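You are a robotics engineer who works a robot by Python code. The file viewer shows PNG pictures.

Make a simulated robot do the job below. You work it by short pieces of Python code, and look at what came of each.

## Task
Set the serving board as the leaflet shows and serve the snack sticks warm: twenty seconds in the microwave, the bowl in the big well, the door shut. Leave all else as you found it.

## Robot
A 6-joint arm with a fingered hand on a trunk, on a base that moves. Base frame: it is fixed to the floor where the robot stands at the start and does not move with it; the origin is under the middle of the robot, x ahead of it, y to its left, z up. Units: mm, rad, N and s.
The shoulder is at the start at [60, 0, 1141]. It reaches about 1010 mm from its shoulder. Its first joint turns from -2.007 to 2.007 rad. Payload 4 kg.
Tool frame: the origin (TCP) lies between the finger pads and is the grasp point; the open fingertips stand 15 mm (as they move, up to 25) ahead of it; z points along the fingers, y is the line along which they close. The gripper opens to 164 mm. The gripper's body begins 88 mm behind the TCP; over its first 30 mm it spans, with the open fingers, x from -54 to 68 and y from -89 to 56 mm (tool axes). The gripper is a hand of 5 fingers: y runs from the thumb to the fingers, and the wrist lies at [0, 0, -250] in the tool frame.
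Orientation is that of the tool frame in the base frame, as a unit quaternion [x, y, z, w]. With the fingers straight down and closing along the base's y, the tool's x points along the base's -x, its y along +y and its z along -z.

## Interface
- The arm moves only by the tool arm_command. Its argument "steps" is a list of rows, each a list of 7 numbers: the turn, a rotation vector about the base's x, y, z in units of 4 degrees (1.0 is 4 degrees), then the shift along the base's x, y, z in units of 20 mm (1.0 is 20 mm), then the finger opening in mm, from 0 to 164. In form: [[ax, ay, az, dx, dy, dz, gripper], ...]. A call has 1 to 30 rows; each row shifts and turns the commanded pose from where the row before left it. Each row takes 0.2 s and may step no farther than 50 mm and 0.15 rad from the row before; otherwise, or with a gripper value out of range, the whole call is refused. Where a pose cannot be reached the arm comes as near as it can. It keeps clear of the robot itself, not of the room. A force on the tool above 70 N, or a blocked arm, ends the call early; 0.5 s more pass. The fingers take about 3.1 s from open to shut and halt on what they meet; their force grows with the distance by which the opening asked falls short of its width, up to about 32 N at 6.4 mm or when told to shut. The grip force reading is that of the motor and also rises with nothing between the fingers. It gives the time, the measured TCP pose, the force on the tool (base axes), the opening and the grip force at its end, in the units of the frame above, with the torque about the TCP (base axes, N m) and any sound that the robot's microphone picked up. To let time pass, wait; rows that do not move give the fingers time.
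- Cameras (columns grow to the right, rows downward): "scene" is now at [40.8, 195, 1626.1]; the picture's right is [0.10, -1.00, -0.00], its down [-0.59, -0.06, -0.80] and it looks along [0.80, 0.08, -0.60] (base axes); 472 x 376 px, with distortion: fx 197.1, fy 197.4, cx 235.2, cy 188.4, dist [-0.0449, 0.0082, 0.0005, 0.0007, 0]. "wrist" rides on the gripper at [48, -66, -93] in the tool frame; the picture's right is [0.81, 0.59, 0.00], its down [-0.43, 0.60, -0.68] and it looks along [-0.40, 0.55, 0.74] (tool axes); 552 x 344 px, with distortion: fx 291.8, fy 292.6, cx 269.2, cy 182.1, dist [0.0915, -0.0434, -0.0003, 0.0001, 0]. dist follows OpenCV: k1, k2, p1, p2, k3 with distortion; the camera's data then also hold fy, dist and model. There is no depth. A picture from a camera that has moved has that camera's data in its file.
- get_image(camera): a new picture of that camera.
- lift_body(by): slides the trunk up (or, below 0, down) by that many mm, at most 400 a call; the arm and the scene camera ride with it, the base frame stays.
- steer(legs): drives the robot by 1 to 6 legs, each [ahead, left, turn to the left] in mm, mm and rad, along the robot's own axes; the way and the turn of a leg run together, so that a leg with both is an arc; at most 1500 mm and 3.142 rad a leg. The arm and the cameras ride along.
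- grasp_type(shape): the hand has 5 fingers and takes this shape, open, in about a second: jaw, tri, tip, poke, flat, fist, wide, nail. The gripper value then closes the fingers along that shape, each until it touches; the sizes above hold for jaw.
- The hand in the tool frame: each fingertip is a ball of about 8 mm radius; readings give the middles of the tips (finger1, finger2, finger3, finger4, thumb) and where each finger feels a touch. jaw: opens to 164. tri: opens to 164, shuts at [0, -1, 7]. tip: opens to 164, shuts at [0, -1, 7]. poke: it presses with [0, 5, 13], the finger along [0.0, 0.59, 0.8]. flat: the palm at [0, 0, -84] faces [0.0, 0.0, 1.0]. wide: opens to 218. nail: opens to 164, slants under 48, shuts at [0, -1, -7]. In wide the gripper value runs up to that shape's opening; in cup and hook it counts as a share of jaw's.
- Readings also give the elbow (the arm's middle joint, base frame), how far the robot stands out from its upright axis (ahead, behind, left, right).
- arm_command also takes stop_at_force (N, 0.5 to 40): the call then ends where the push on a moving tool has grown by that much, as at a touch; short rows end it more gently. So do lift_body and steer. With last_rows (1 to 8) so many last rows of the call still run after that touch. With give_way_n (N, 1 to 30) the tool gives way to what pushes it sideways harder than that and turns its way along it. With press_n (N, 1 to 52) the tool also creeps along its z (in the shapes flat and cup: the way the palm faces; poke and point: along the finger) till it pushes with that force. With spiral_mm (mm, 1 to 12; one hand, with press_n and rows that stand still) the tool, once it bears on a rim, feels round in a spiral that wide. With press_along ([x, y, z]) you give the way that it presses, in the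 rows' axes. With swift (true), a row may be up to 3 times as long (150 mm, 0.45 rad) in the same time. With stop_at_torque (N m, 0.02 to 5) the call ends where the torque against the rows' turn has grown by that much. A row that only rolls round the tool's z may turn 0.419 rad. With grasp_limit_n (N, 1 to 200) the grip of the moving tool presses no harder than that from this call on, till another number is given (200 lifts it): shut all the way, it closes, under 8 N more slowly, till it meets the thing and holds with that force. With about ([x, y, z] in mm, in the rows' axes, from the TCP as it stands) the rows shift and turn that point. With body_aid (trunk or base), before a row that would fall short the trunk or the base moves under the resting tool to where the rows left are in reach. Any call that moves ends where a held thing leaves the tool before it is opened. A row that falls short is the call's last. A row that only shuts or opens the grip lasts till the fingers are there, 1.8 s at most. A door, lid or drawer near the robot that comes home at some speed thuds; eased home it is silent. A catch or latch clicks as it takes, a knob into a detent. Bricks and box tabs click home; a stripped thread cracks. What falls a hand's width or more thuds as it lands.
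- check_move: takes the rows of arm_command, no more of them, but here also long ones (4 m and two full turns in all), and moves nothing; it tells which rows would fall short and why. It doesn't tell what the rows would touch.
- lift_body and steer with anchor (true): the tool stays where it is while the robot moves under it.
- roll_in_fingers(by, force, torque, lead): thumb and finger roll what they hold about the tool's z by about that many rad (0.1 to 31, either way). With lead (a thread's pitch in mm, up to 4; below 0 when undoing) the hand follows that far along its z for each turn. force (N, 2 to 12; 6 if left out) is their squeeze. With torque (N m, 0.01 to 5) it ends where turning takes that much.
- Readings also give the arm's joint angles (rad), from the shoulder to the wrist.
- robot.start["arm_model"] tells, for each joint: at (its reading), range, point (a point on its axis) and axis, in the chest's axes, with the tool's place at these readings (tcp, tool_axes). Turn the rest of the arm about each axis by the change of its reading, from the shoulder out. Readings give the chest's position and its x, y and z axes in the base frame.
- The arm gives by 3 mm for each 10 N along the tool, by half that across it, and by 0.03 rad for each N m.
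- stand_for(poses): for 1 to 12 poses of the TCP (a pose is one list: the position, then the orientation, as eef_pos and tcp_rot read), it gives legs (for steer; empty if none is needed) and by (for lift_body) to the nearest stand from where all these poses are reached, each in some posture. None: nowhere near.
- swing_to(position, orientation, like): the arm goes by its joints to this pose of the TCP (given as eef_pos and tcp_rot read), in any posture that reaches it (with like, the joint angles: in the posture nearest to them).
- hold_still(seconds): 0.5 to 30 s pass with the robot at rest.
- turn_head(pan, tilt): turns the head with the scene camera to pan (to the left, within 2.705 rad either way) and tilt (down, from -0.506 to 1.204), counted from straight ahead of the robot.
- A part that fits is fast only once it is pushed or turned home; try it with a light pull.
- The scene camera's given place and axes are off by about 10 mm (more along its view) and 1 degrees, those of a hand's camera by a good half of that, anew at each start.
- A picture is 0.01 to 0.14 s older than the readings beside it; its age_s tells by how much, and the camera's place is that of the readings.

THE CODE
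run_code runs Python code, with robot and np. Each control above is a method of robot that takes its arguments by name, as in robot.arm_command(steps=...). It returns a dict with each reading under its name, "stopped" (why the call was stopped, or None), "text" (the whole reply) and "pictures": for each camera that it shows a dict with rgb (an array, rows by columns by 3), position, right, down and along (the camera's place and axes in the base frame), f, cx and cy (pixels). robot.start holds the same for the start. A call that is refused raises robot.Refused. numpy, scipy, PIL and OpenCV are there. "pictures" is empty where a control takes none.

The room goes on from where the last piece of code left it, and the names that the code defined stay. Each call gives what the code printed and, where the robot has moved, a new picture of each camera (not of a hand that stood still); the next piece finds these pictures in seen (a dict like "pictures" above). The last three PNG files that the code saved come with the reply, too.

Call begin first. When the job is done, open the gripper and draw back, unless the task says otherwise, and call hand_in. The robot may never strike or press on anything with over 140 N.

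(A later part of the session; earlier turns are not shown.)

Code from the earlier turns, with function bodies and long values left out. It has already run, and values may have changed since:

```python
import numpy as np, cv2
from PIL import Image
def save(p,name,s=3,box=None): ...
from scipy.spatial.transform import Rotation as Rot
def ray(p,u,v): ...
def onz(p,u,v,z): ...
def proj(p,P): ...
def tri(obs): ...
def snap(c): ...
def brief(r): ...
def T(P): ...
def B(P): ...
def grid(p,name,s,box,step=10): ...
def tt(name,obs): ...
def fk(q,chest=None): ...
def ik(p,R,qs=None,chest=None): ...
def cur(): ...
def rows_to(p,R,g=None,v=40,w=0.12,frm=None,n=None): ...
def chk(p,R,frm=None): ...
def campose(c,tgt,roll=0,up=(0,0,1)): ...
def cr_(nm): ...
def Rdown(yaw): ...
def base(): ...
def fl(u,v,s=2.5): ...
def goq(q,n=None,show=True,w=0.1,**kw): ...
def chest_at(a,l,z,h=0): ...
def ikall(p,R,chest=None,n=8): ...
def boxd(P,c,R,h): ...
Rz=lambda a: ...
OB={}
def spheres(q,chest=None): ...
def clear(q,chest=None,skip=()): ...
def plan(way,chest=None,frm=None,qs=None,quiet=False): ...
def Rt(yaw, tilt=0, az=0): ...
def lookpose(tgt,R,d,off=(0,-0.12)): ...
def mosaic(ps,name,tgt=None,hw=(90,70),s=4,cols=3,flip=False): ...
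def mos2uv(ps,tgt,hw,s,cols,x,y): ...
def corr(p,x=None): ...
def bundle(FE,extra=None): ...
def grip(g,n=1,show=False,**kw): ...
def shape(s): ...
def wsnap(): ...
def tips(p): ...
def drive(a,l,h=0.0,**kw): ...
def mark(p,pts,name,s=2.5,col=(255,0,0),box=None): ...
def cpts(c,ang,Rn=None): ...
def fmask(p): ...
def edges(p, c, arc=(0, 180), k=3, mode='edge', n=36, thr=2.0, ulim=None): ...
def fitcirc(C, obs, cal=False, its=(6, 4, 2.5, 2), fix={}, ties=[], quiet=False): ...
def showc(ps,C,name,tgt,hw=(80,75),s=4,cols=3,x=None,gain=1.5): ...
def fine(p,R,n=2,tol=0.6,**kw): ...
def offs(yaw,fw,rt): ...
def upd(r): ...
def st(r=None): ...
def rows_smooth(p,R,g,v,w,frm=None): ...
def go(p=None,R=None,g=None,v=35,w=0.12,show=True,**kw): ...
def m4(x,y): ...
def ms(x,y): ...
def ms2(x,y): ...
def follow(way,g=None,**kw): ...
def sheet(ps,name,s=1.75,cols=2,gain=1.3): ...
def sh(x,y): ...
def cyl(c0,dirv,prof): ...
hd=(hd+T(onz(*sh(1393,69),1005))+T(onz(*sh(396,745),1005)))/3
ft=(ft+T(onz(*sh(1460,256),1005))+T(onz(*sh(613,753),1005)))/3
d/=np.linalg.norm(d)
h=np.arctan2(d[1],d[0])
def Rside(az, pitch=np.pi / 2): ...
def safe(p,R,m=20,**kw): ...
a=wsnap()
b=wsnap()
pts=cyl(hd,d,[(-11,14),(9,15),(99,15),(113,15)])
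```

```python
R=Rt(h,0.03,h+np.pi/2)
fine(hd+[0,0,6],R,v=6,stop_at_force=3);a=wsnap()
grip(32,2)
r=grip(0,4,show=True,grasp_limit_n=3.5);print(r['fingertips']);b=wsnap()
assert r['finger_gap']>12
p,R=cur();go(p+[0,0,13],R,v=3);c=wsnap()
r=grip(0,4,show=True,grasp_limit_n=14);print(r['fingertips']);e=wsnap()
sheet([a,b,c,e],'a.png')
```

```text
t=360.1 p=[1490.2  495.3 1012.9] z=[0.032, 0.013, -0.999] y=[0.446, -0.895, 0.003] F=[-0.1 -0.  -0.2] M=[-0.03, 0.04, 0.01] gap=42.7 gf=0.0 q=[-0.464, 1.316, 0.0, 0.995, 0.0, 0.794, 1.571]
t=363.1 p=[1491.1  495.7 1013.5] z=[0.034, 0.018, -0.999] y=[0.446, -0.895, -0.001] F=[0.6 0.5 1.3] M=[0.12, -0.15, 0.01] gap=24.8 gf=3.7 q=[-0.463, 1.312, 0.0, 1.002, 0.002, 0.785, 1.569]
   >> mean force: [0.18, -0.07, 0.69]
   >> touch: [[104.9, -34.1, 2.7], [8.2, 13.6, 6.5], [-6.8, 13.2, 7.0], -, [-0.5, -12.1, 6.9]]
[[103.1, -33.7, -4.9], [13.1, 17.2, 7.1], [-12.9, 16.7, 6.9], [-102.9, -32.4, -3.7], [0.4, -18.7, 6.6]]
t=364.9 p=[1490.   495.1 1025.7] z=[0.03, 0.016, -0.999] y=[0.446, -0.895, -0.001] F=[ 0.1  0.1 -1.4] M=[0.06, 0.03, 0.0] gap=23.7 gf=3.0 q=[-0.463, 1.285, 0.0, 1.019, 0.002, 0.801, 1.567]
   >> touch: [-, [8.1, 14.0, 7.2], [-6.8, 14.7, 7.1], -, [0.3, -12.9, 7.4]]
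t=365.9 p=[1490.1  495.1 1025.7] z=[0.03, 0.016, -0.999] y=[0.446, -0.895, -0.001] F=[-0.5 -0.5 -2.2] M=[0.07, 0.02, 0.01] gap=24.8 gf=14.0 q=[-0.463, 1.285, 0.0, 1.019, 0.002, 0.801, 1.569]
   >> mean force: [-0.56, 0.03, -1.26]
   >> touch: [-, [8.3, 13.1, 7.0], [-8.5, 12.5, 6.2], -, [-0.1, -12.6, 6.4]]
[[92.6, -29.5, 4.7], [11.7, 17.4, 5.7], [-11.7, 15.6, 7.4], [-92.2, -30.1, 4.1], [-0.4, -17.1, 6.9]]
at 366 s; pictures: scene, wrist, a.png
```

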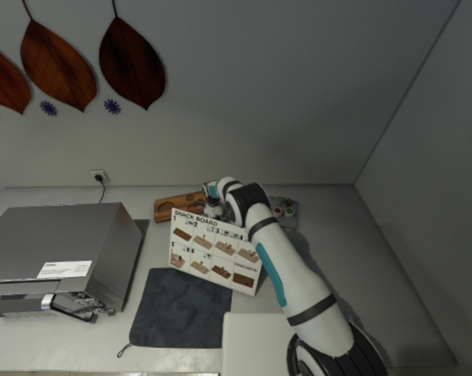

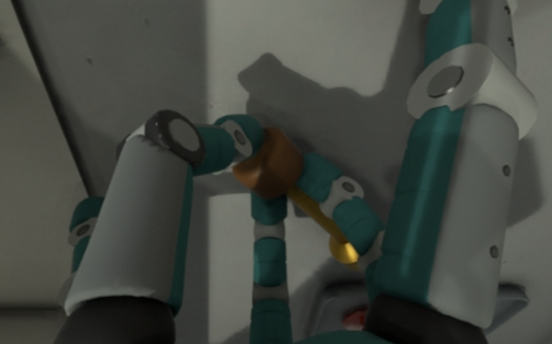

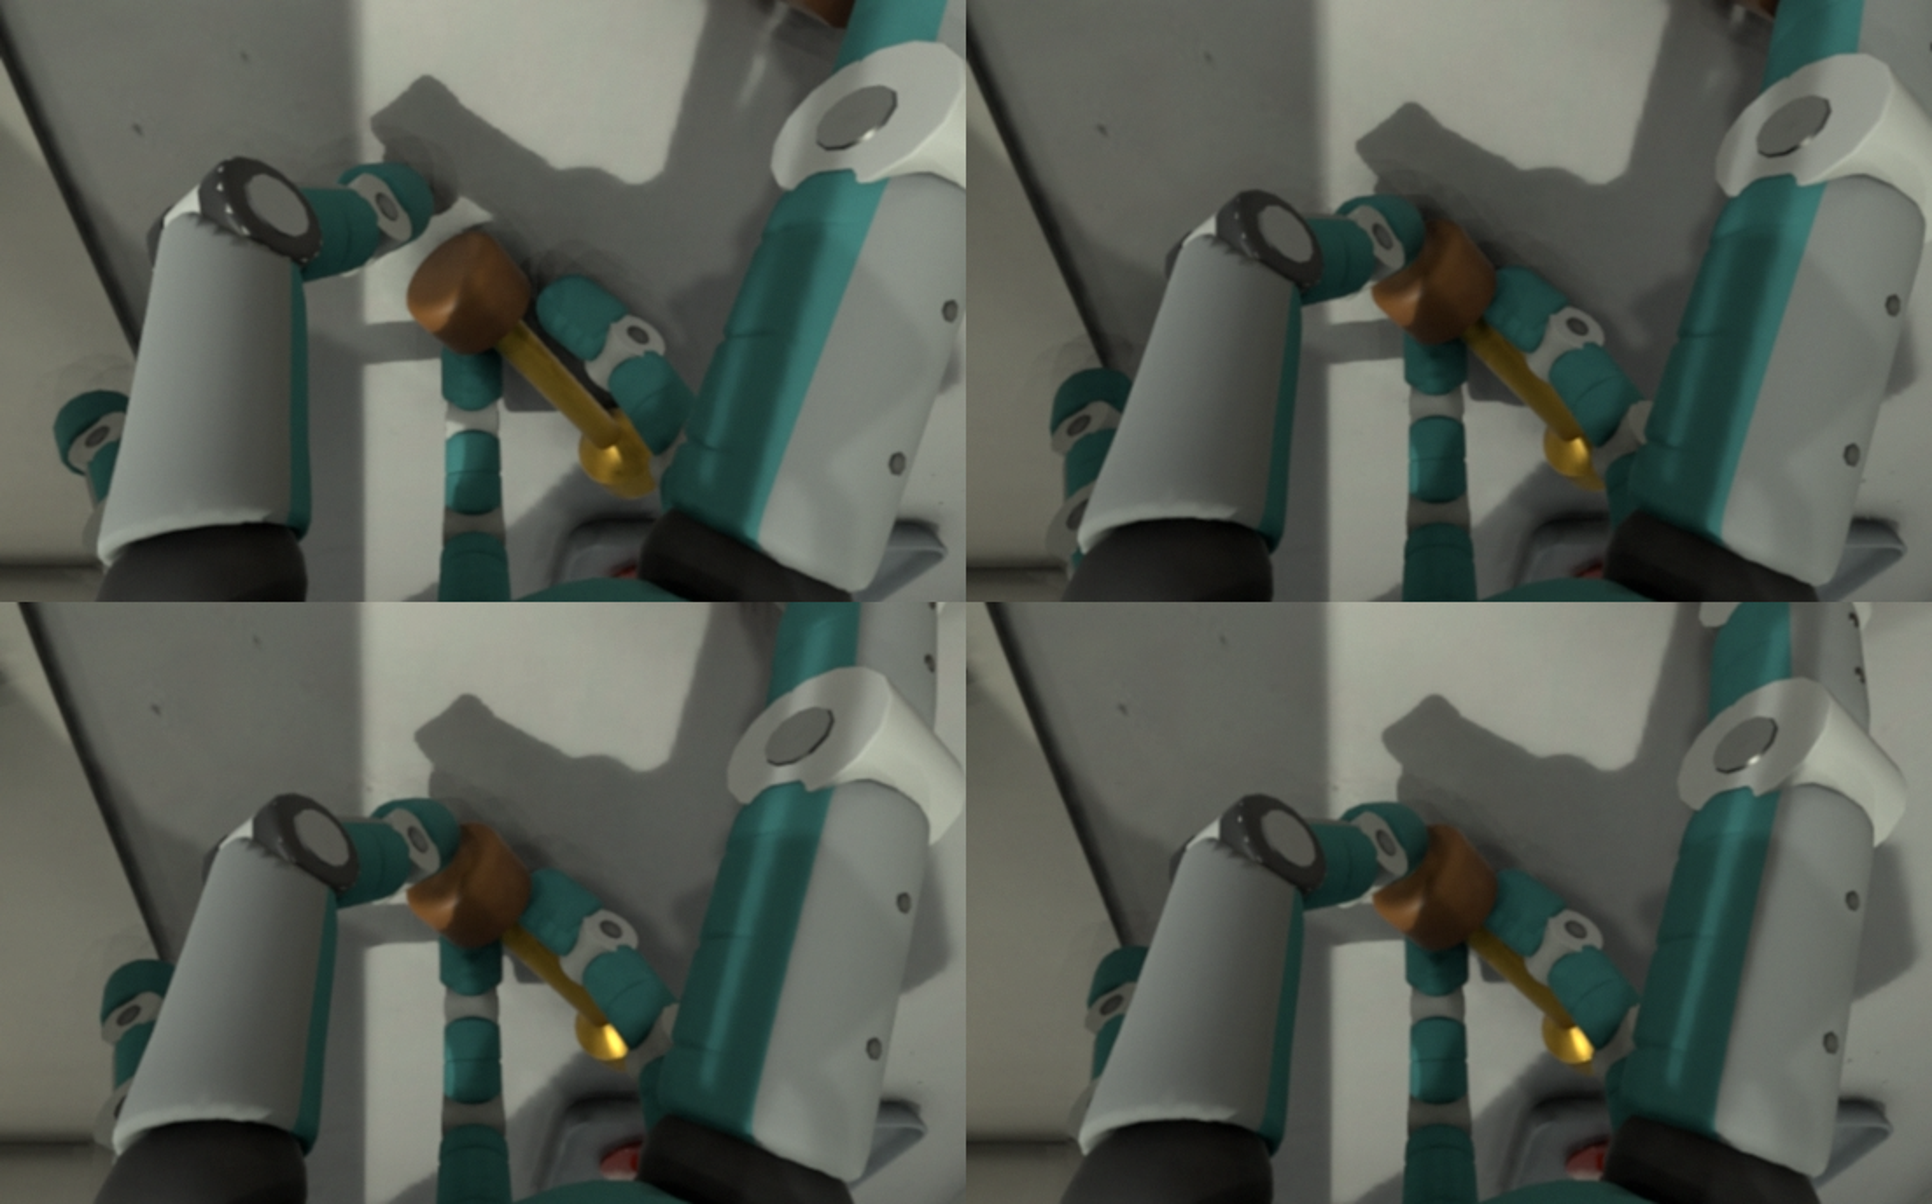

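```python
az=1.05
def zfor(ph,gap=15): th=ph+0.09;return 990+7*np.cos(ph)+111*np.sin(th)+15*abs(np.cos(th))+gap
p,R=cur();safe(p+[0,0,16],R,v=4,m=10,show=False)
safe([1545,470,1042],Rside(az,0),v=6,w=0.05,m=10);a=wsnap()
way=[([1545,470-30*t,max(1042,zfor(t*1.48))],Rside(az,t*1.48)) for t in np.linspace(0,1,41)[1:]]
plan(way[::4]+[way[-1]])
r=follow(way[:20]);b=wsnap()
sheet([a,b],'a.png')
```

```text
t=372.9 p=[1543.1  471.3 1042.9] z=[-0.0, -0.002, -1.0] y=[-0.501, -0.865, 0.002] F=[ 0.2 -1.  -0.4] M=[0.06, 0.02, 0.04] gap=23.5 gf=14.1 q=[-0.401, 1.436, 0.0, 0.665, -0.002, 1.038, 2.494]
   >> touch: [-, [8.5, 12.5, 6.0], [-8.3, 12.9, 6.3], -, [0.2, -12.9, 6.2]]
plan err 0.0 [-0.06, 1.35, 0.0, 1.4, 2.08, 1.27, 0.35] {'leaf': (47, 'fore'), 'wall': (143, 'f0'), 'table': (37, 'f2'), 'parts': (73, 'fore')}
t=377.1 p=[1545.6  454.2 1102.2] z=[0.335, 0.583, -0.74] y=[-0.369, -0.641, -0.673] F=[-0.5 -0.3 -0.7] M=[0.04, -0.02, 0.0] gap=23.6 gf=14.0 q=[-0.202, 1.066, 0.0, 1.449, 1.431, 0.538, 1.035]
   >> touch: [-, [7.8, 12.9, 5.8], [-8.1, 12.4, 5.9], -, [0.2, -12.8, 6.2]]
at 377 s; pictures: scene, wrist, a.png
```

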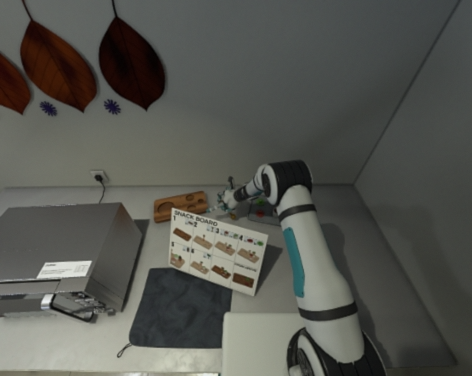

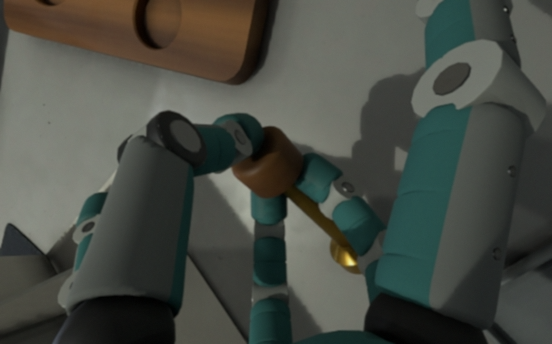

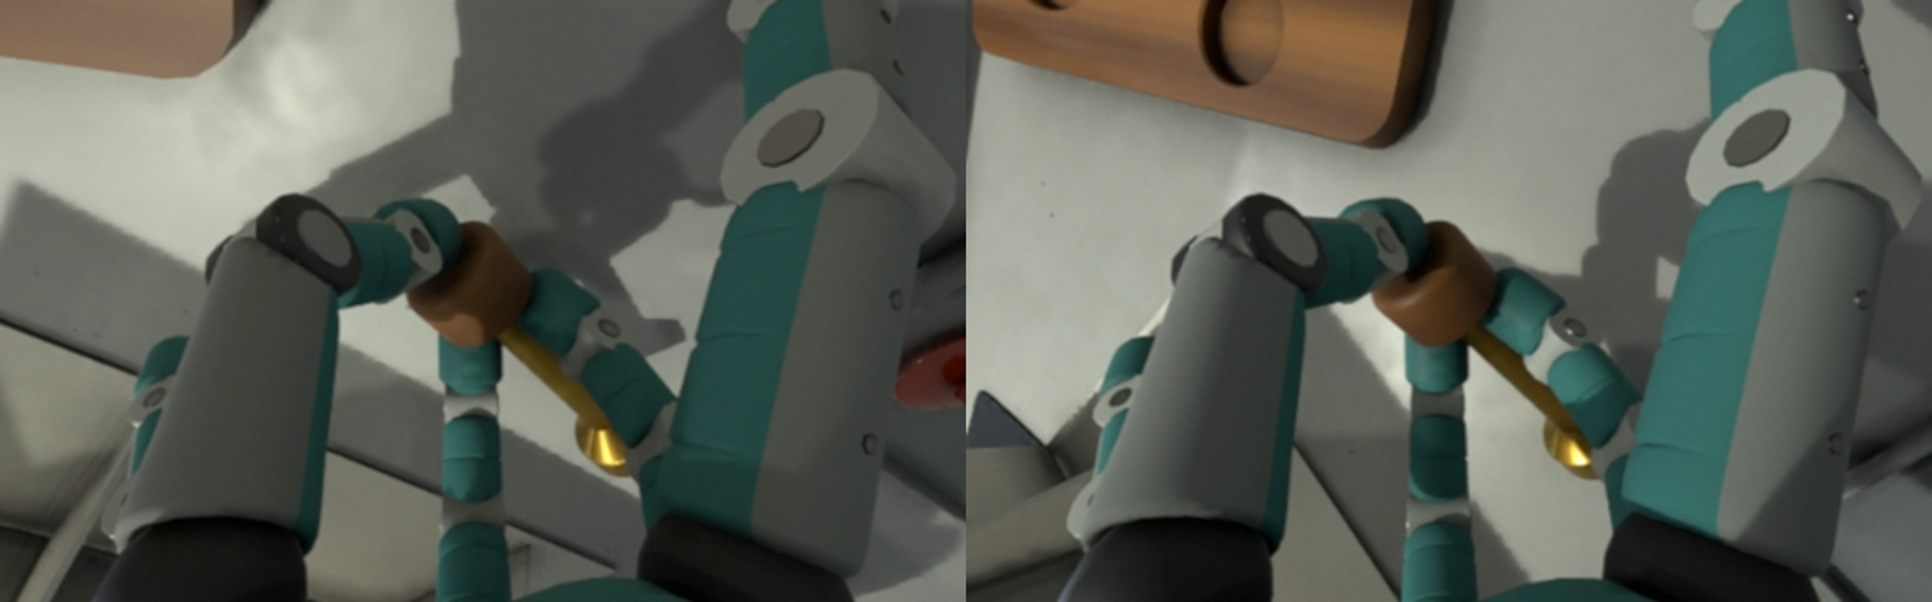

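```python
r=follow(way[20:]);assert not r['stopped']
a=wsnap();p,R=cur()
def in_tool(pic,u,v):
    r=pic['r'];Rq=Rot.from_quat(r['tcp_rot']).as_matrix();o,dd=ray(corr(pic),u,v);return Rq.T@(o-np.array(r['eef_pos'])),Rq.T@dd
o,dd=in_tool(a,347,255)
for t in (205,215,225,235):X=o+dd*t;print(X,np.linalg.norm(X-[0,0,7]),R@(X-[0,0,7]))
pts=cyl(p+R@[0,0,7],[0,0,-1],[(-11,14),(9,15),(90,5),(97,15),(111,15)])
mark(corr(a),pts,'a.png',4,box=(200,100,420,310));
save(snap('scene'),'b.png',8,(180,150,310,240))
```

```text
t=381.5 p=[1544.9  440.5 1114.5] z=[0.497, 0.864, -0.085] y=[-0.037, -0.077, -0.996] F=[ 0.3  0.1 -1.3] M=[0.03, 0.01, 0.05] gap=24.4 gf=14.3 q=[-0.066, 1.349, 0.0, 1.398, 2.096, 1.278, 0.333]
   >> touch: [-, [8.7, 12.9, 5.5], [-7.6, 13.1, 6.2], -, [0.4, -13.0, 6.4]]
[-1.1 87.1  1.9] 87.26784201165252 [ -6.8 -10.6 -86.4]
[-3.9 95.2  7. ] 95.2960795068211 [ -6.9  -5.4 -94.9]
[ -6.7 103.3  12.2] 103.66778327604959 [  -7.1   -0.1 -103.4]
[ -9.5 111.4  17.3] 112.30616995236554 [  -7.2    5.1 -112. ]
at 382 s; pictures: scene, wrist, a.png, b.png
```

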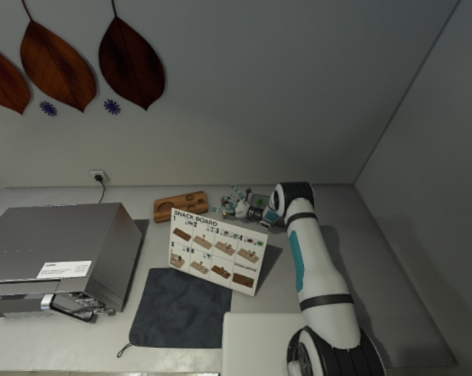

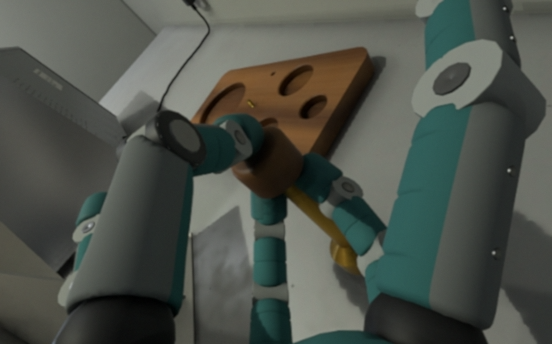

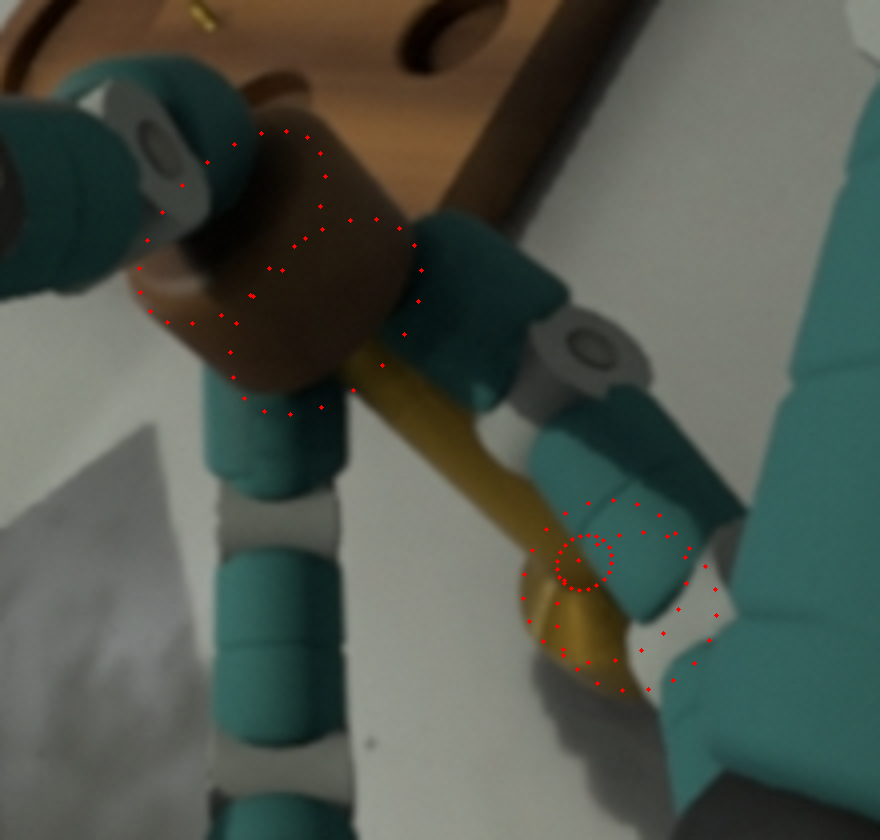

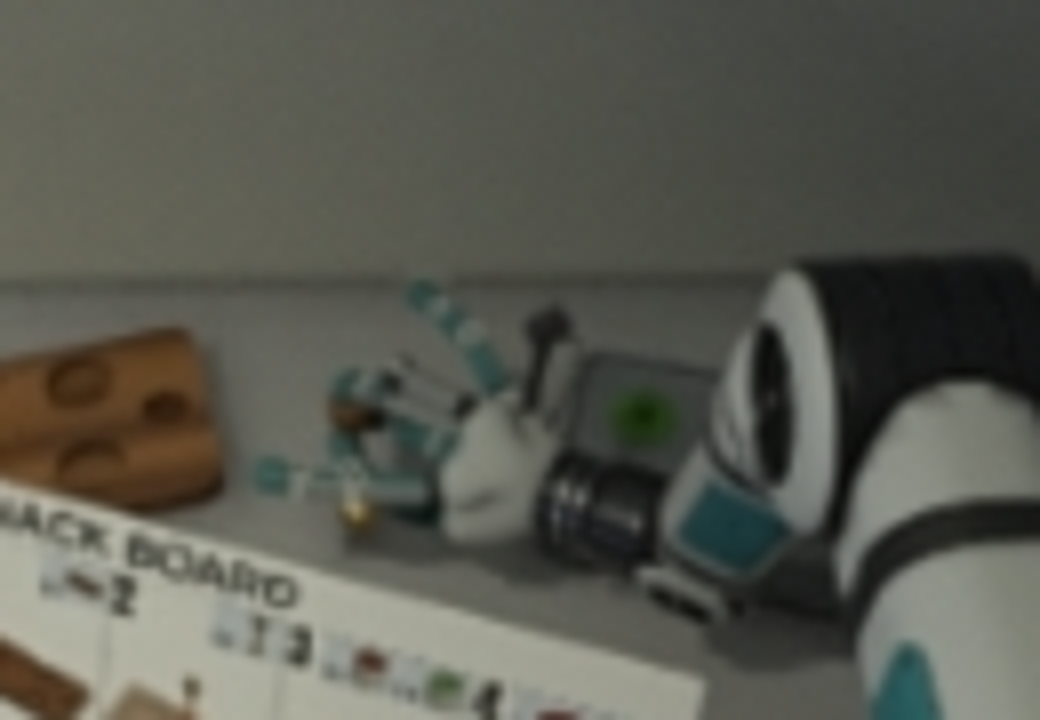

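```python
R=Rside(az,1.50);p,_=cur();go(p,R,show=False)
r=go(p+[0,0,-22],R,v=2,stop_at_force=2)
upd(robot.hold_still(seconds=1));st()
assert r['stopped']
grip(0,3,grasp_limit_n=4)
for g in (27,32,40,52): grip(g,2)
st();a=wsnap()
p,R=cur();safe(p-45*R[:,2],R,v=5,m=15);b=wsnap()
sheet([a,b],'a.png')
```

```text
!! 384.6 stopped in row 10: the force on the tool changed by as much as was asked; the commanded pose now lies on the row's line, as far along as the tool got
t=384.6 p=[1545.1  439.7 1100.7] z=[0.5, 0.863, -0.076] y=[-0.041, -0.064, -0.997] F=[ 0.4  0.  -0.7] M=[0.02, -0.02, 0.0] gap=24.9 gf=14.3 q=[-0.066, 1.396, 0.0, 1.353, 2.098, 1.288, 0.339]
   >> touch: [-, [8.0, 12.9, 5.3], [-7.9, 13.2, 5.9], -, [-0.3, -12.9, 5.9]]
t=385.6 p=[1545.1  439.7 1100.8] z=[0.5, 0.863, -0.076] y=[-0.041, -0.064, -0.997] F=[-0.4  0.3 -1.6] M=[-0.03, -0.04, -0.02] gap=24.9 gf=13.8 q=[-0.066, 1.396, 0.0, 1.353, 2.098, 1.288, 0.339]
   >> mean force: [-0.06, -0.32, -1.03]
   >> touch: [-, [7.1, 12.4, 5.7], [-8.5, 13.2, 5.5], -, [0.2, -13.2, 6.0]]
t=390.1 p=[1544.8  441.  1100.8] z=[0.5, 0.863, -0.076] y=[-0.041, -0.064, -0.997] F=[0.5 0.1 0.9] M=[-0.01, 0.04, 0.01] gap=51.8 gf=0.1 q=[-0.066, 1.398, 0.0, 1.354, 2.1, 1.288, 0.337]
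   >> mean force: [0.21, -0.26, 0.19]
t=392.8 p=[1523.   399.9 1105.7] z=[0.492, 0.868, -0.074] y=[-0.033, -0.066, -0.997] F=[0.6 0.2 0.2] M=[-0.01, 0.02, -0.02] gap=51.8 gf=0.1 q=[0.007, 1.36, 0.0, 1.449, 2.033, 1.344, 0.293]
at 393 s; pictures: scene, wrist, a.png
```

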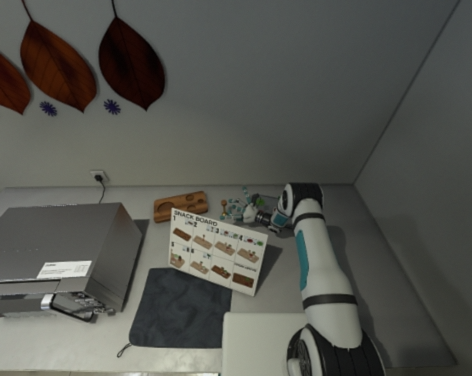

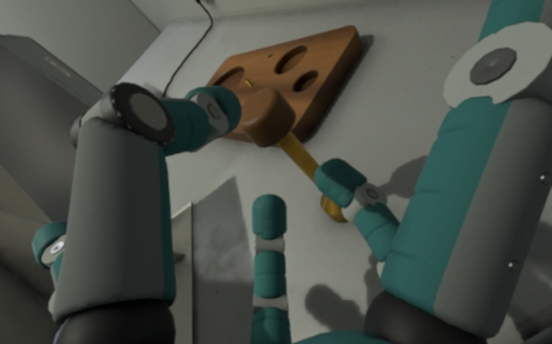

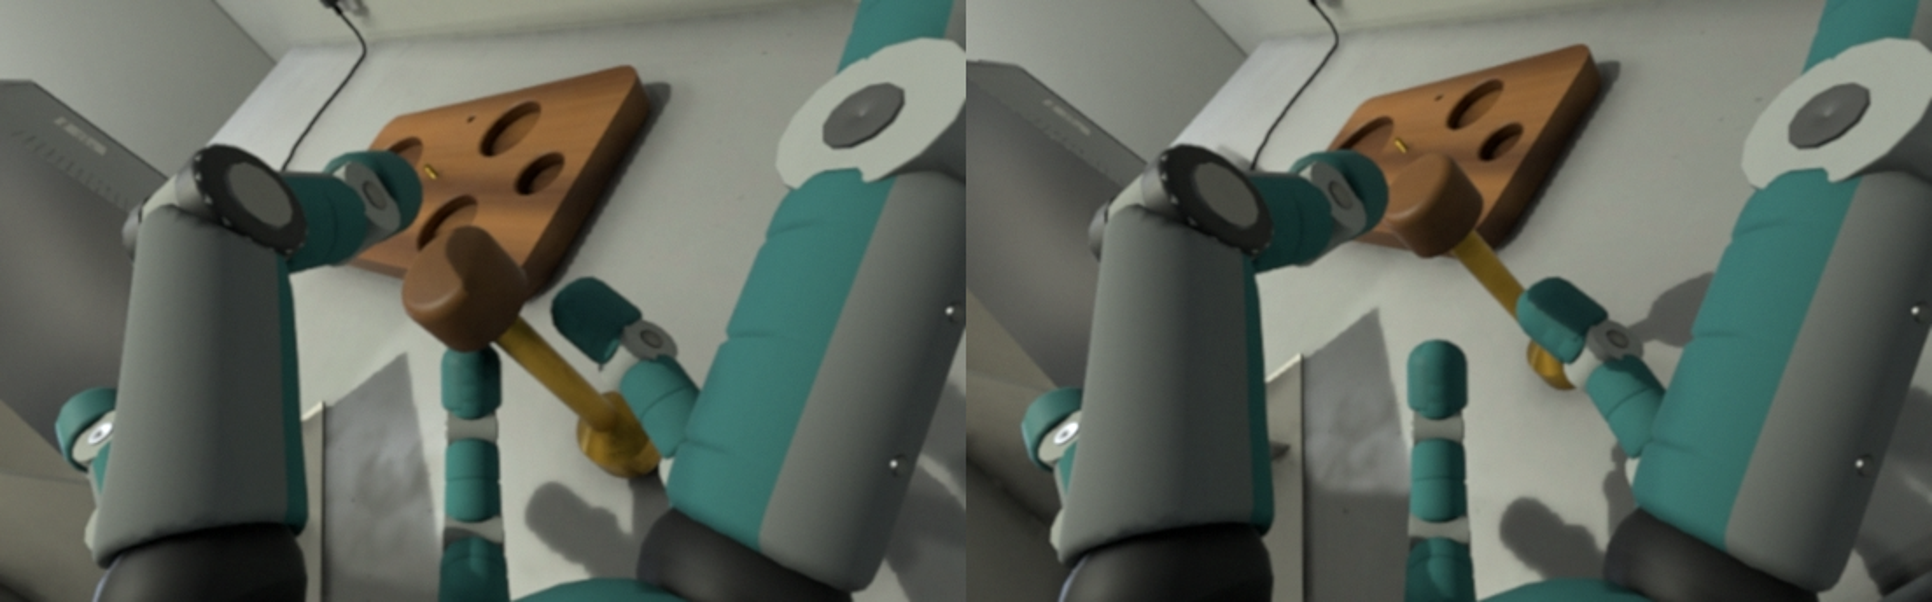

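```python
p,R=cur()
safe([1520,392,1200],Rside(az,1.3),v=15,show=False)
safe([1520,400,1260],Rside(az,0.6),v=20,w=0.08,show=False)
safe([1500,380,1290],Rside(az,0.0),v=20,w=0.08,show=False)
safe([1500,190,1380],Rt(0.3),show=False)
shape('jaw');st()
drive(800,650);drive(816,680);st()
PV2=[]
POST=np.array([1550,449,1112.])
for yaw,z in ((0.3,1250),(0.3,1175),(-1.0,1175),(1.5,1175)):
    safe([*POST[:2],z],Rt(yaw),show=False);PV2.append(wsnap())
C={'head':[1550,449,1109.5,15.3],'foot':[1550,449,1005,15.5]}
showc(PV2,C,'a.png',[1550,449,1070],(70,70),4,cols=4)
```

```text
t=406.3 p=[1499.5  191.2 1380.1] z=[-0.008, 0.002, -1.0] y=[0.954, 0.298, -0.007] F=[-0.6  0.1  0. ] M=[0.03, -0.01, 0.01] gap=156.1 gf=0.1 q=[-0.003, 0.588, 0.0, 1.321, 0.002, 1.237, -0.302]
base (array([799.2, 648.3]), -0.005) None 3.2
base (array([818.5, 676.4]), -0.004) None 1.4
t=410.9 p=[1500.7  685.3 1380.5] z=[-0.006, 0.001, -1.0] y=[0.954, 0.301, -0.006] F=[-0.   0.1  0.5] M=[0.0, 0.0, 0.0] gap=164.0 gf=0.1 q=[-0.003, 0.586, 0.0, 1.323, 0.002, 1.236, -0.302]
at 424 s; pictures: scene, wrist
```

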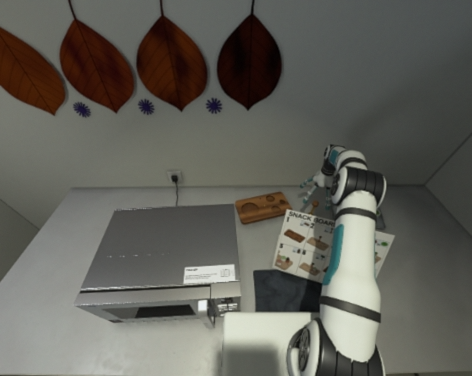

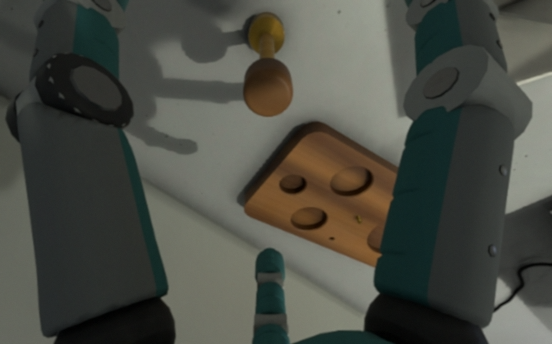

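```python
obs=[(n,p,o) for p in PV2[1:] for n,o in(('head',dict(arc=(0,75))),('foot',dict(arc=(40,100))))]
Cp,_=fitcirc(C,obs,its=(6,4,2,2))
showc(PV2,Cp,'a.png',[1550,449,1070],(70,70),3,cols=4)
BV2=[]
safe([1560,560,1230],Rt(0.5),show=False)
for p,yaw in (([1580,680,1190],0.3),([1600,690,1110],0.3),([1590,660,1110],1.3),([1590,700,1110],-0.7),([1600,700,1120],-1.8),([1600,690,1120],2.3)):
    if yaw==2.3: safe(p,Rt(0.3),show=False)
    safe(p,Rt(yaw),show=False);BV2.append(wsnap())
st()
CB={'wr':[1577.5,641.5,1011,23.5],'wg':[1659,666.5,1011,23.5],'small':[1635.3,597,1011,16],'big':[1578,792,1011,50],'hole':[1658.6,727.1,1011,3.5],'stud':[1603.9,705.6,1022,3.5]}
showc(BV2,CB,'b.png',[1615,690,1011],(110,100),3,cols=3)
```

```text
med res 0.56 n 177 {'head': array([1547.3,  445.3, 1107.7,   15.5]), 'foot': array([1548.1,  444.6, 1002.9,   15.7])}
t=450.1 p=[1600.3  690.3 1122.1] z=[0.005, -0.004, -1.0] y=[-0.666, 0.746, -0.006] F=[ 0.1  0.  -0.1] M=[-0.03, 0.03, 0.01] gap=164.0 gf=0.0 q=[-0.012, 1.239, 0.0, 0.838, -0.003, 1.058, -2.286]
at 450 s; pictures: scene, wrist, a.png, b.png
```

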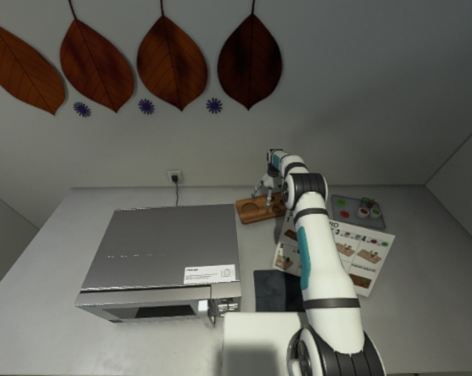

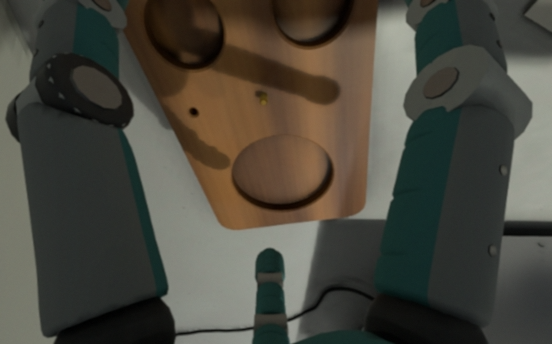

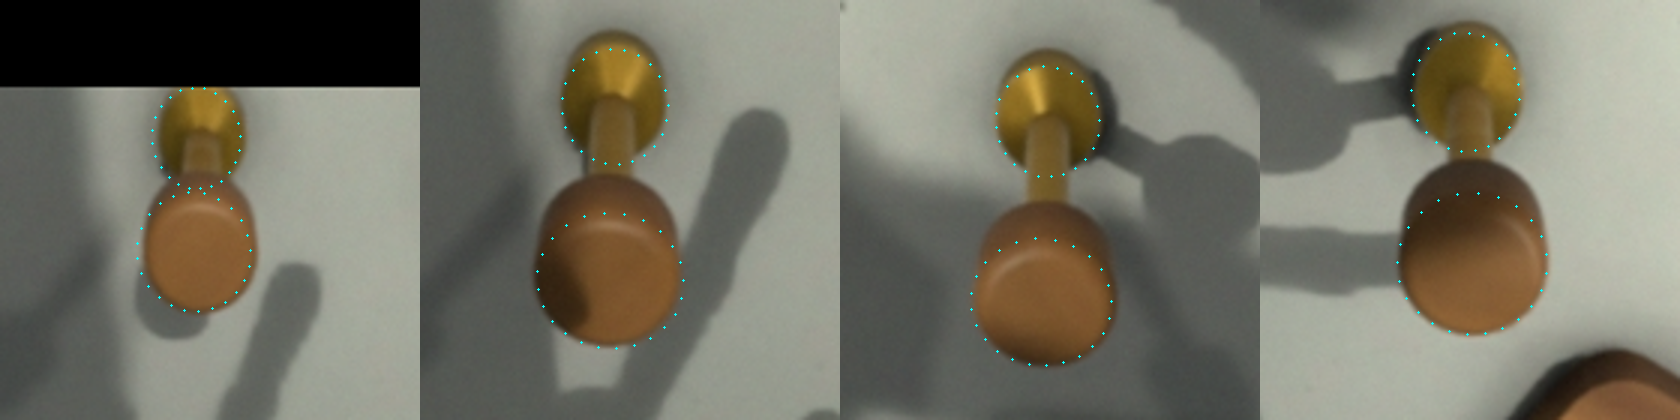

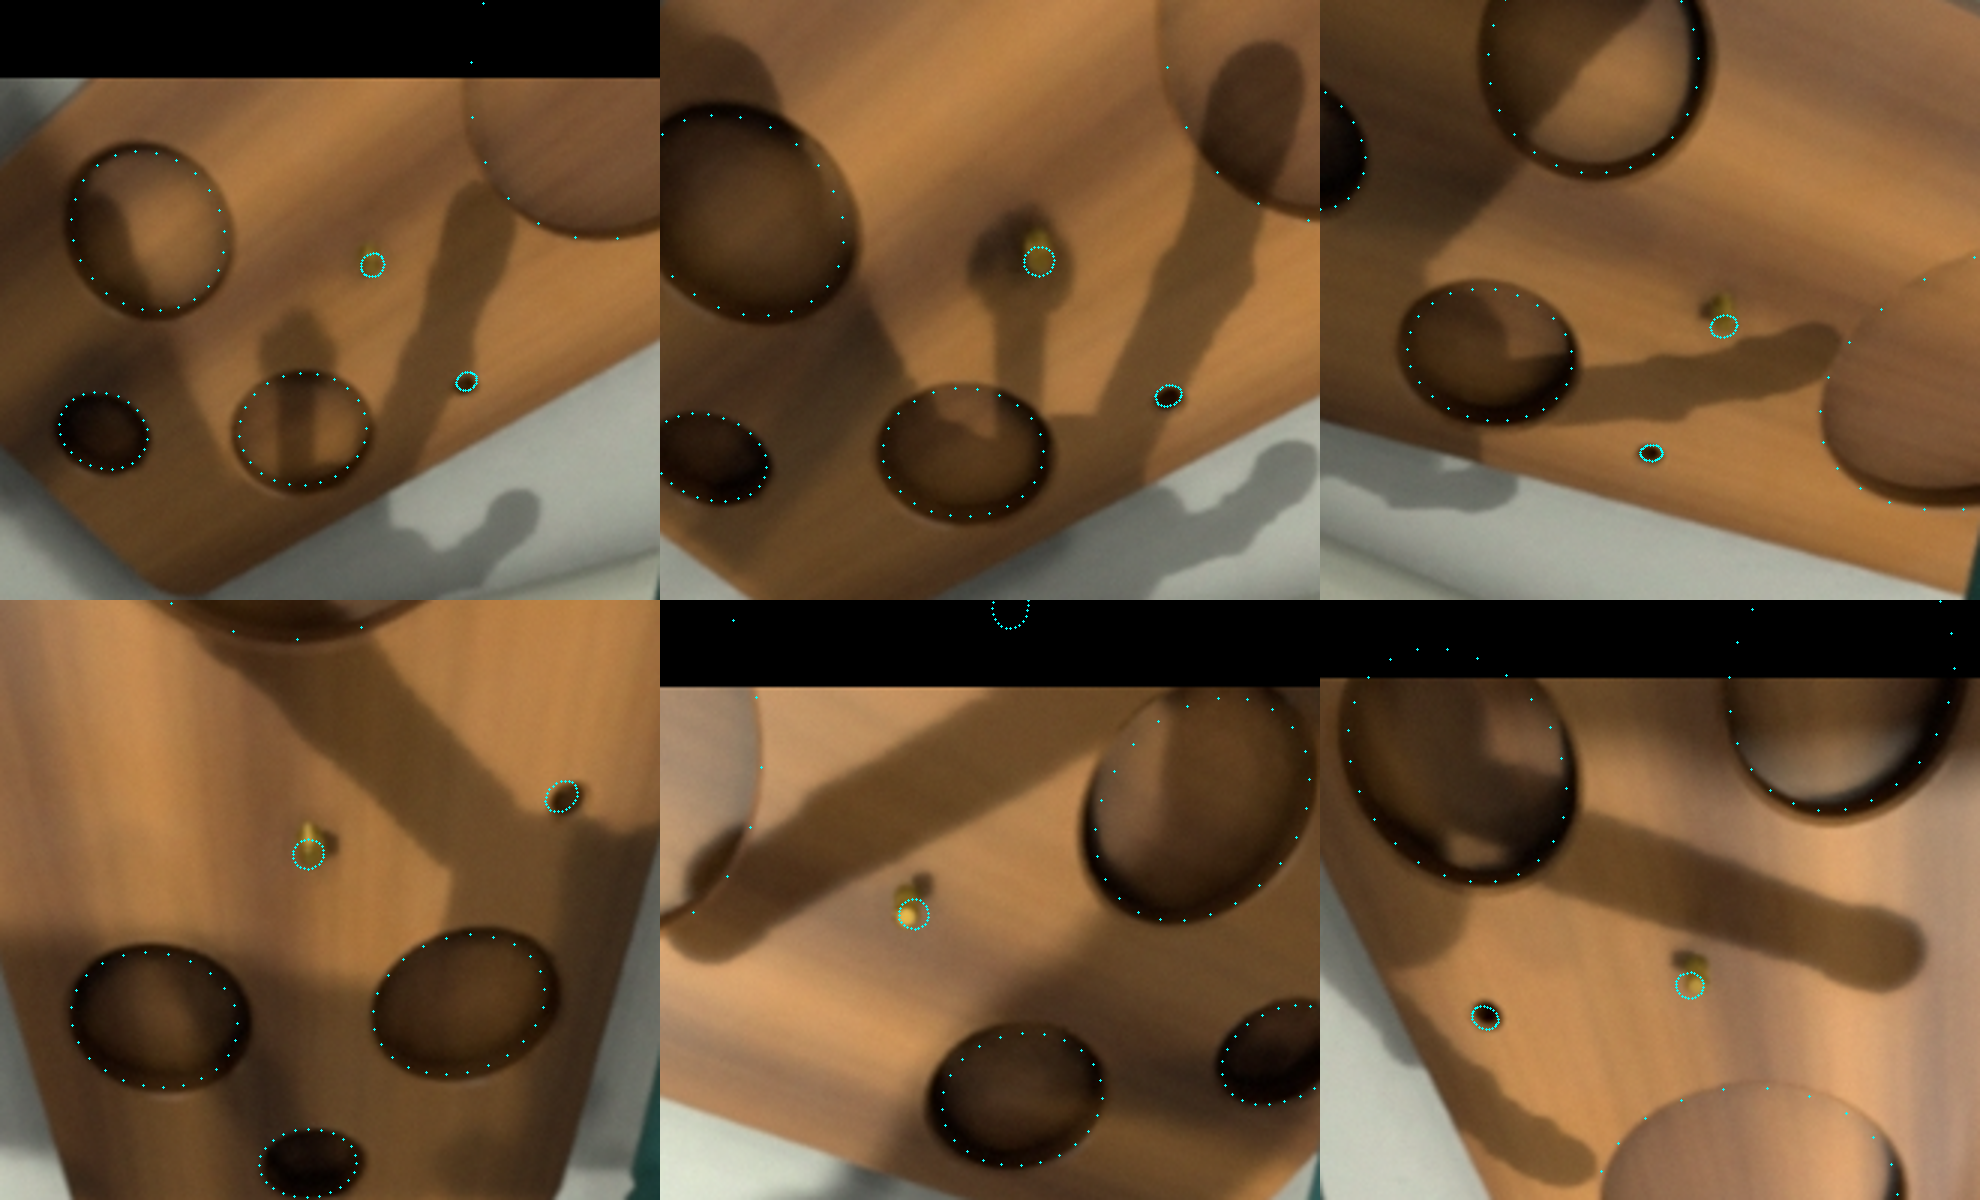

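```python
CB={'wr':[1577.5,641.5,1011,26],'wg':[1659,666.5,1011,26],'small':[1635.3,597,1011,17],'big':[1578,792,1011,51]}
obs=[(n,p,dict(arc=(0,110),ulim=(140,385))) for p in BV2 for n in CB]
CB,_=fitcirc(CB,obs,its=(3,2,2),ties=[('wr','wg',(2,3)),('wr','small',(2,)),('wr','big',(2,))])
Q=[corr(p) for p in BV2]
def mb(x,y): return mos2uv(Q,[1615,690,1011],(110,100),3,3,x,y)
STUD=tt('stud',[mb(372,265),mb(1039,261),mb(1722,324),mb(310,855),mb(907,915),mb(1694,985)])
HOLE=tt('hole',[mb(467,383),mb(1169,398),mb(1651,452),mb(566,798),mb(1487,1016)])
showc(BV2,CB,'b.png',[1615,690,1011],(110,100),3,cols=3)
```

```text
med res 0.45 n 797 {'wr': array([1577.9,  641.3, 1009.8,   26.1]), 'wg': array([1660.4,  666. , 1009.8,   26.1]), 'small': array([1636.7,  595.7, 1009.8,   17.1]), 'big': array([1576.4,  791.6, 1009.8,   51.3])}
stud [1603.5  705.6 1022.1] [0.3, 0.3, 0.8, 0.8, 1.2, 0.8]
hole [1658.9  727.1 1011.2] [0.4, 0.4, 0.5, 0.8, 1.0]
at 450 s; pictures: b.png
```

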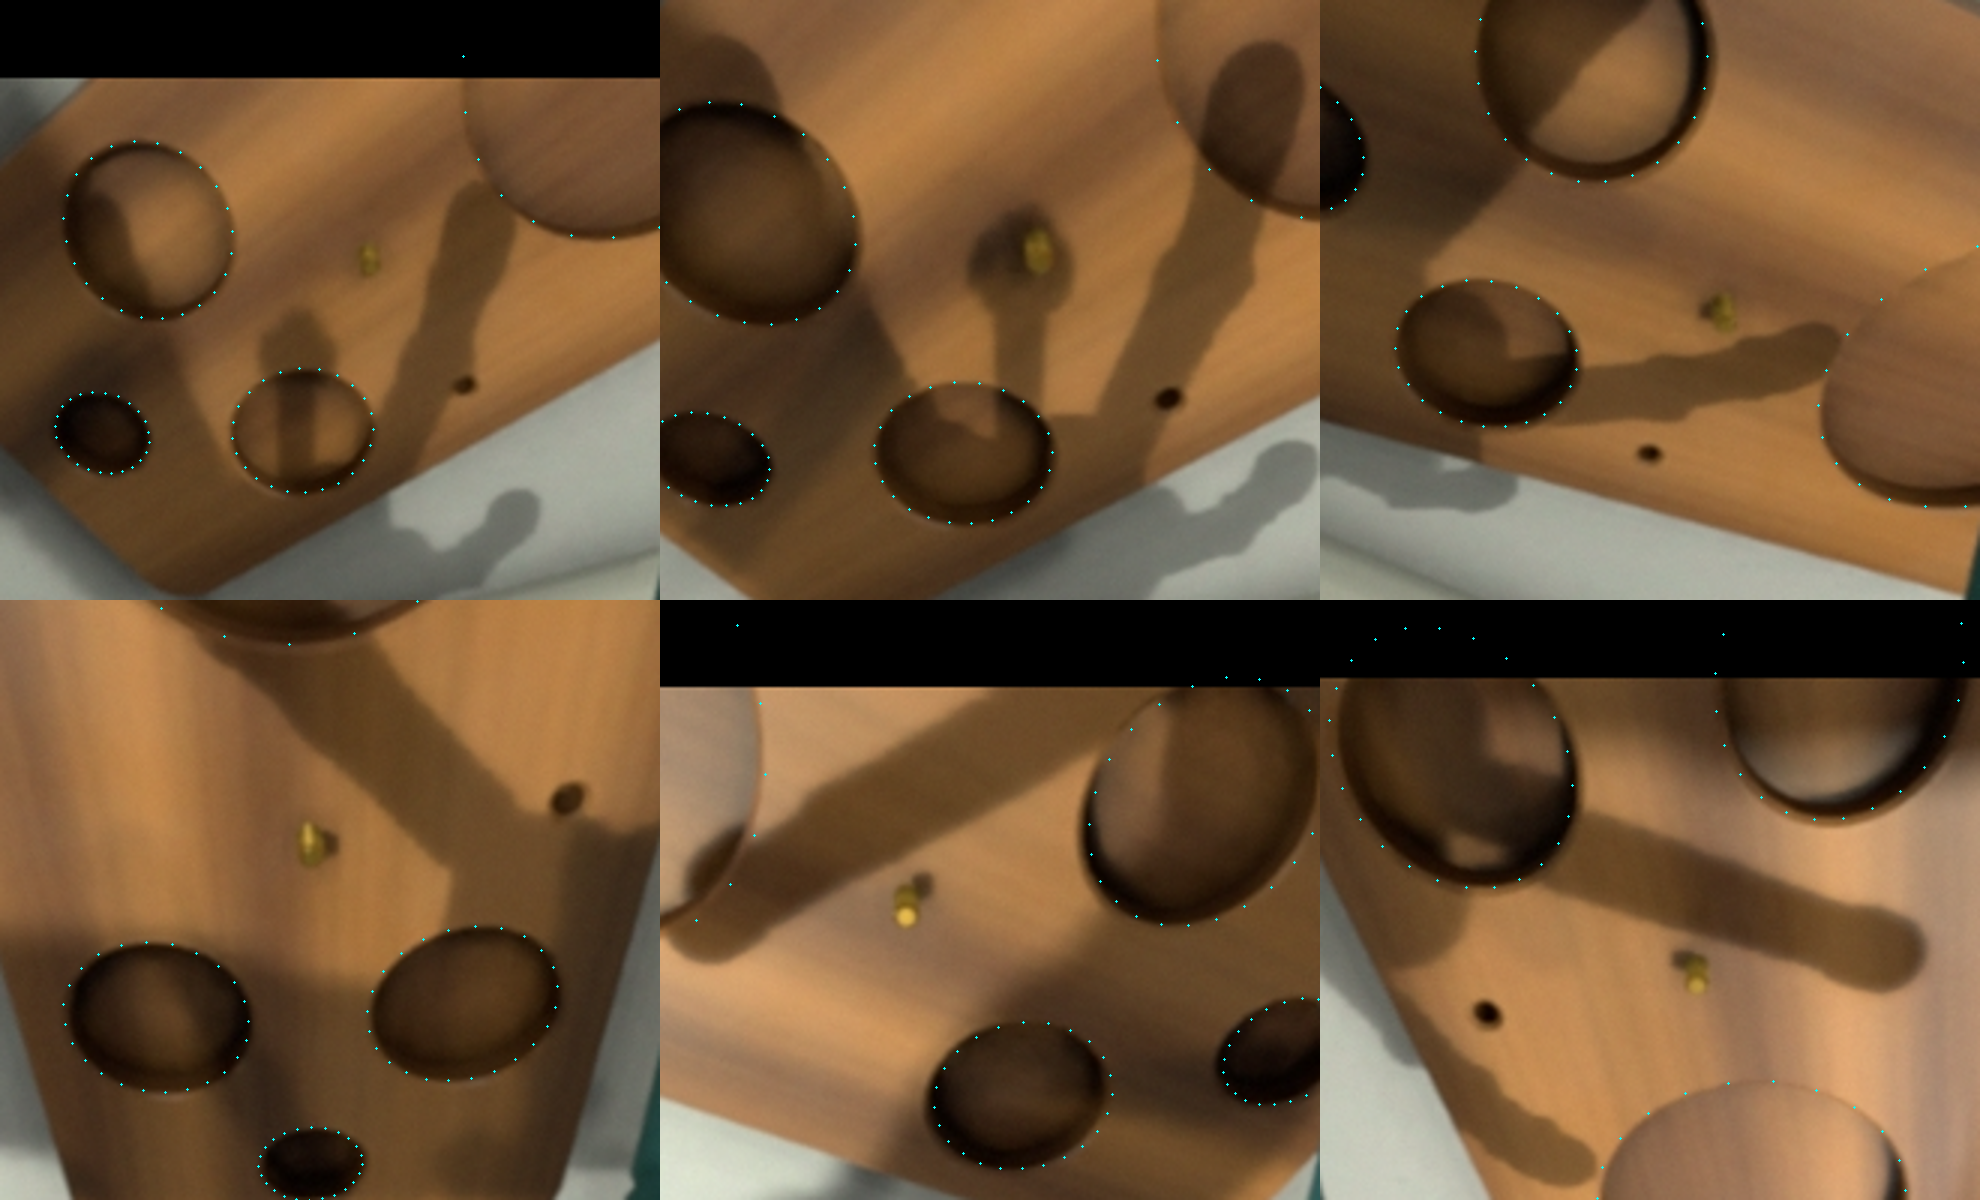

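```python
safe([1590,660,1200],Rt(1.3),show=False)
safe([1548,520,1200],Rt(0.3),show=False)
shape('tip');grip(52,2);grip(52,2)
P_=np.array([1547.6,445.0,0])
safe(P_+[0,0,1160],Rt(0.3),show=False)
fine(P_+[0,0,1135],Rt(0.3),v=10);a=wsnap()
C={'head':[1547.5,445,1108,15.5],'foot':[1547.5,445,1003,15.6]}
Ca,_=fitcirc(C,[('head',a,dict(arc=(0,75))),('foot',a,dict(arc=(40,100)))],its=(4,2,2),fix={('head',2):1108,('foot',2):1003,('head',3):15.5,('foot',3):15.6})
P_[:2]=Ca['head'][:2]
fine(P_+[0,0,1107],Rt(0.3),v=6,stop_at_force=3);b=wsnap()
grip(38,2)
r=grip(0,3,show=True,grasp_limit_n=5)
r=grip(0,3,show=True,grasp_limit_n=14);print(r['fingertips']);c=wsnap()
showc([a,b,c],Ca,'a.png',[1548,445,1075],(90,100),3,cols=3)
```

```text
t=465.6 p=[1547.2  442.9 1136.2] z=[-0.002, 0.01, -1.0] y=[0.957, 0.292, 0.001] F=[-0.3  0.5  0. ] M=[-0.03, 0.01, 0.01] gap=52.8 gf=0.1 q=[0.344, 1.175, 0.0, 0.927, 0.01, 1.044, -0.642]
med res 0.07 n 67 {'head': array([1547. ,  444.9, 1108. ,   15.5]), 'foot': array([1546.8,  445. , 1003. ,   15.6])}
t=468.3 p=[1547.5  443.9 1105.8] z=[-0.008, 0.002, -1.0] y=[0.957, 0.29, -0.007] F=[0.6 0.6 0.3] M=[-0.02, -0.01, -0.02] gap=52.8 gf=0.1 q=[0.339, 1.234, 0.0, 0.894, -0.002, 1.021, -0.634]
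t=471.7 p=[1547.3  444.2 1105.4] z=[-0.008, 0.002, -1.0] y=[0.957, 0.289, -0.007] F=[-0.7 -0.4 -0.6] M=[0.01, 0.0, 0.04] gap=27.5 gf=3.1 q=[0.339, 1.23, 0.0, 0.897, -0.002, 1.018, -0.634]
   >> mean force: [-0.21, -0.01, 0.25]
   >> touch: [-, [8.9, 13.4, 7.4], [-9.7, 12.2, 7.4], -, [1.3, -16.6, 6.3]]
t=472.7 p=[1547.2  444.1 1105.2] z=[-0.008, 0.002, -1.0] y=[0.957, 0.289, -0.007] F=[-0.3  0.1  0.5] M=[-0.02, 0.0, 0.02] gap=27.8 gf=11.6 q=[0.339, 1.23, 0.0, 0.899, -0.002, 1.018, -0.634]
   >> mean force: [0.3, 0.08, -0.04]
   >> touch: [-, [10.2, 12.9, 6.5], [-8.8, 11.7, 7.9], -, [1.1, -16.0, 5.7]]
[[90.1, -29.4, 5.4], [13.1, 17.2, 6.2], [-12.4, 17.7, 6.8], [-90.7, -29.4, 3.4], [-0.4, -21.0, 6.1]]
at 473 s; pictures: scene, wrist, a.png
```

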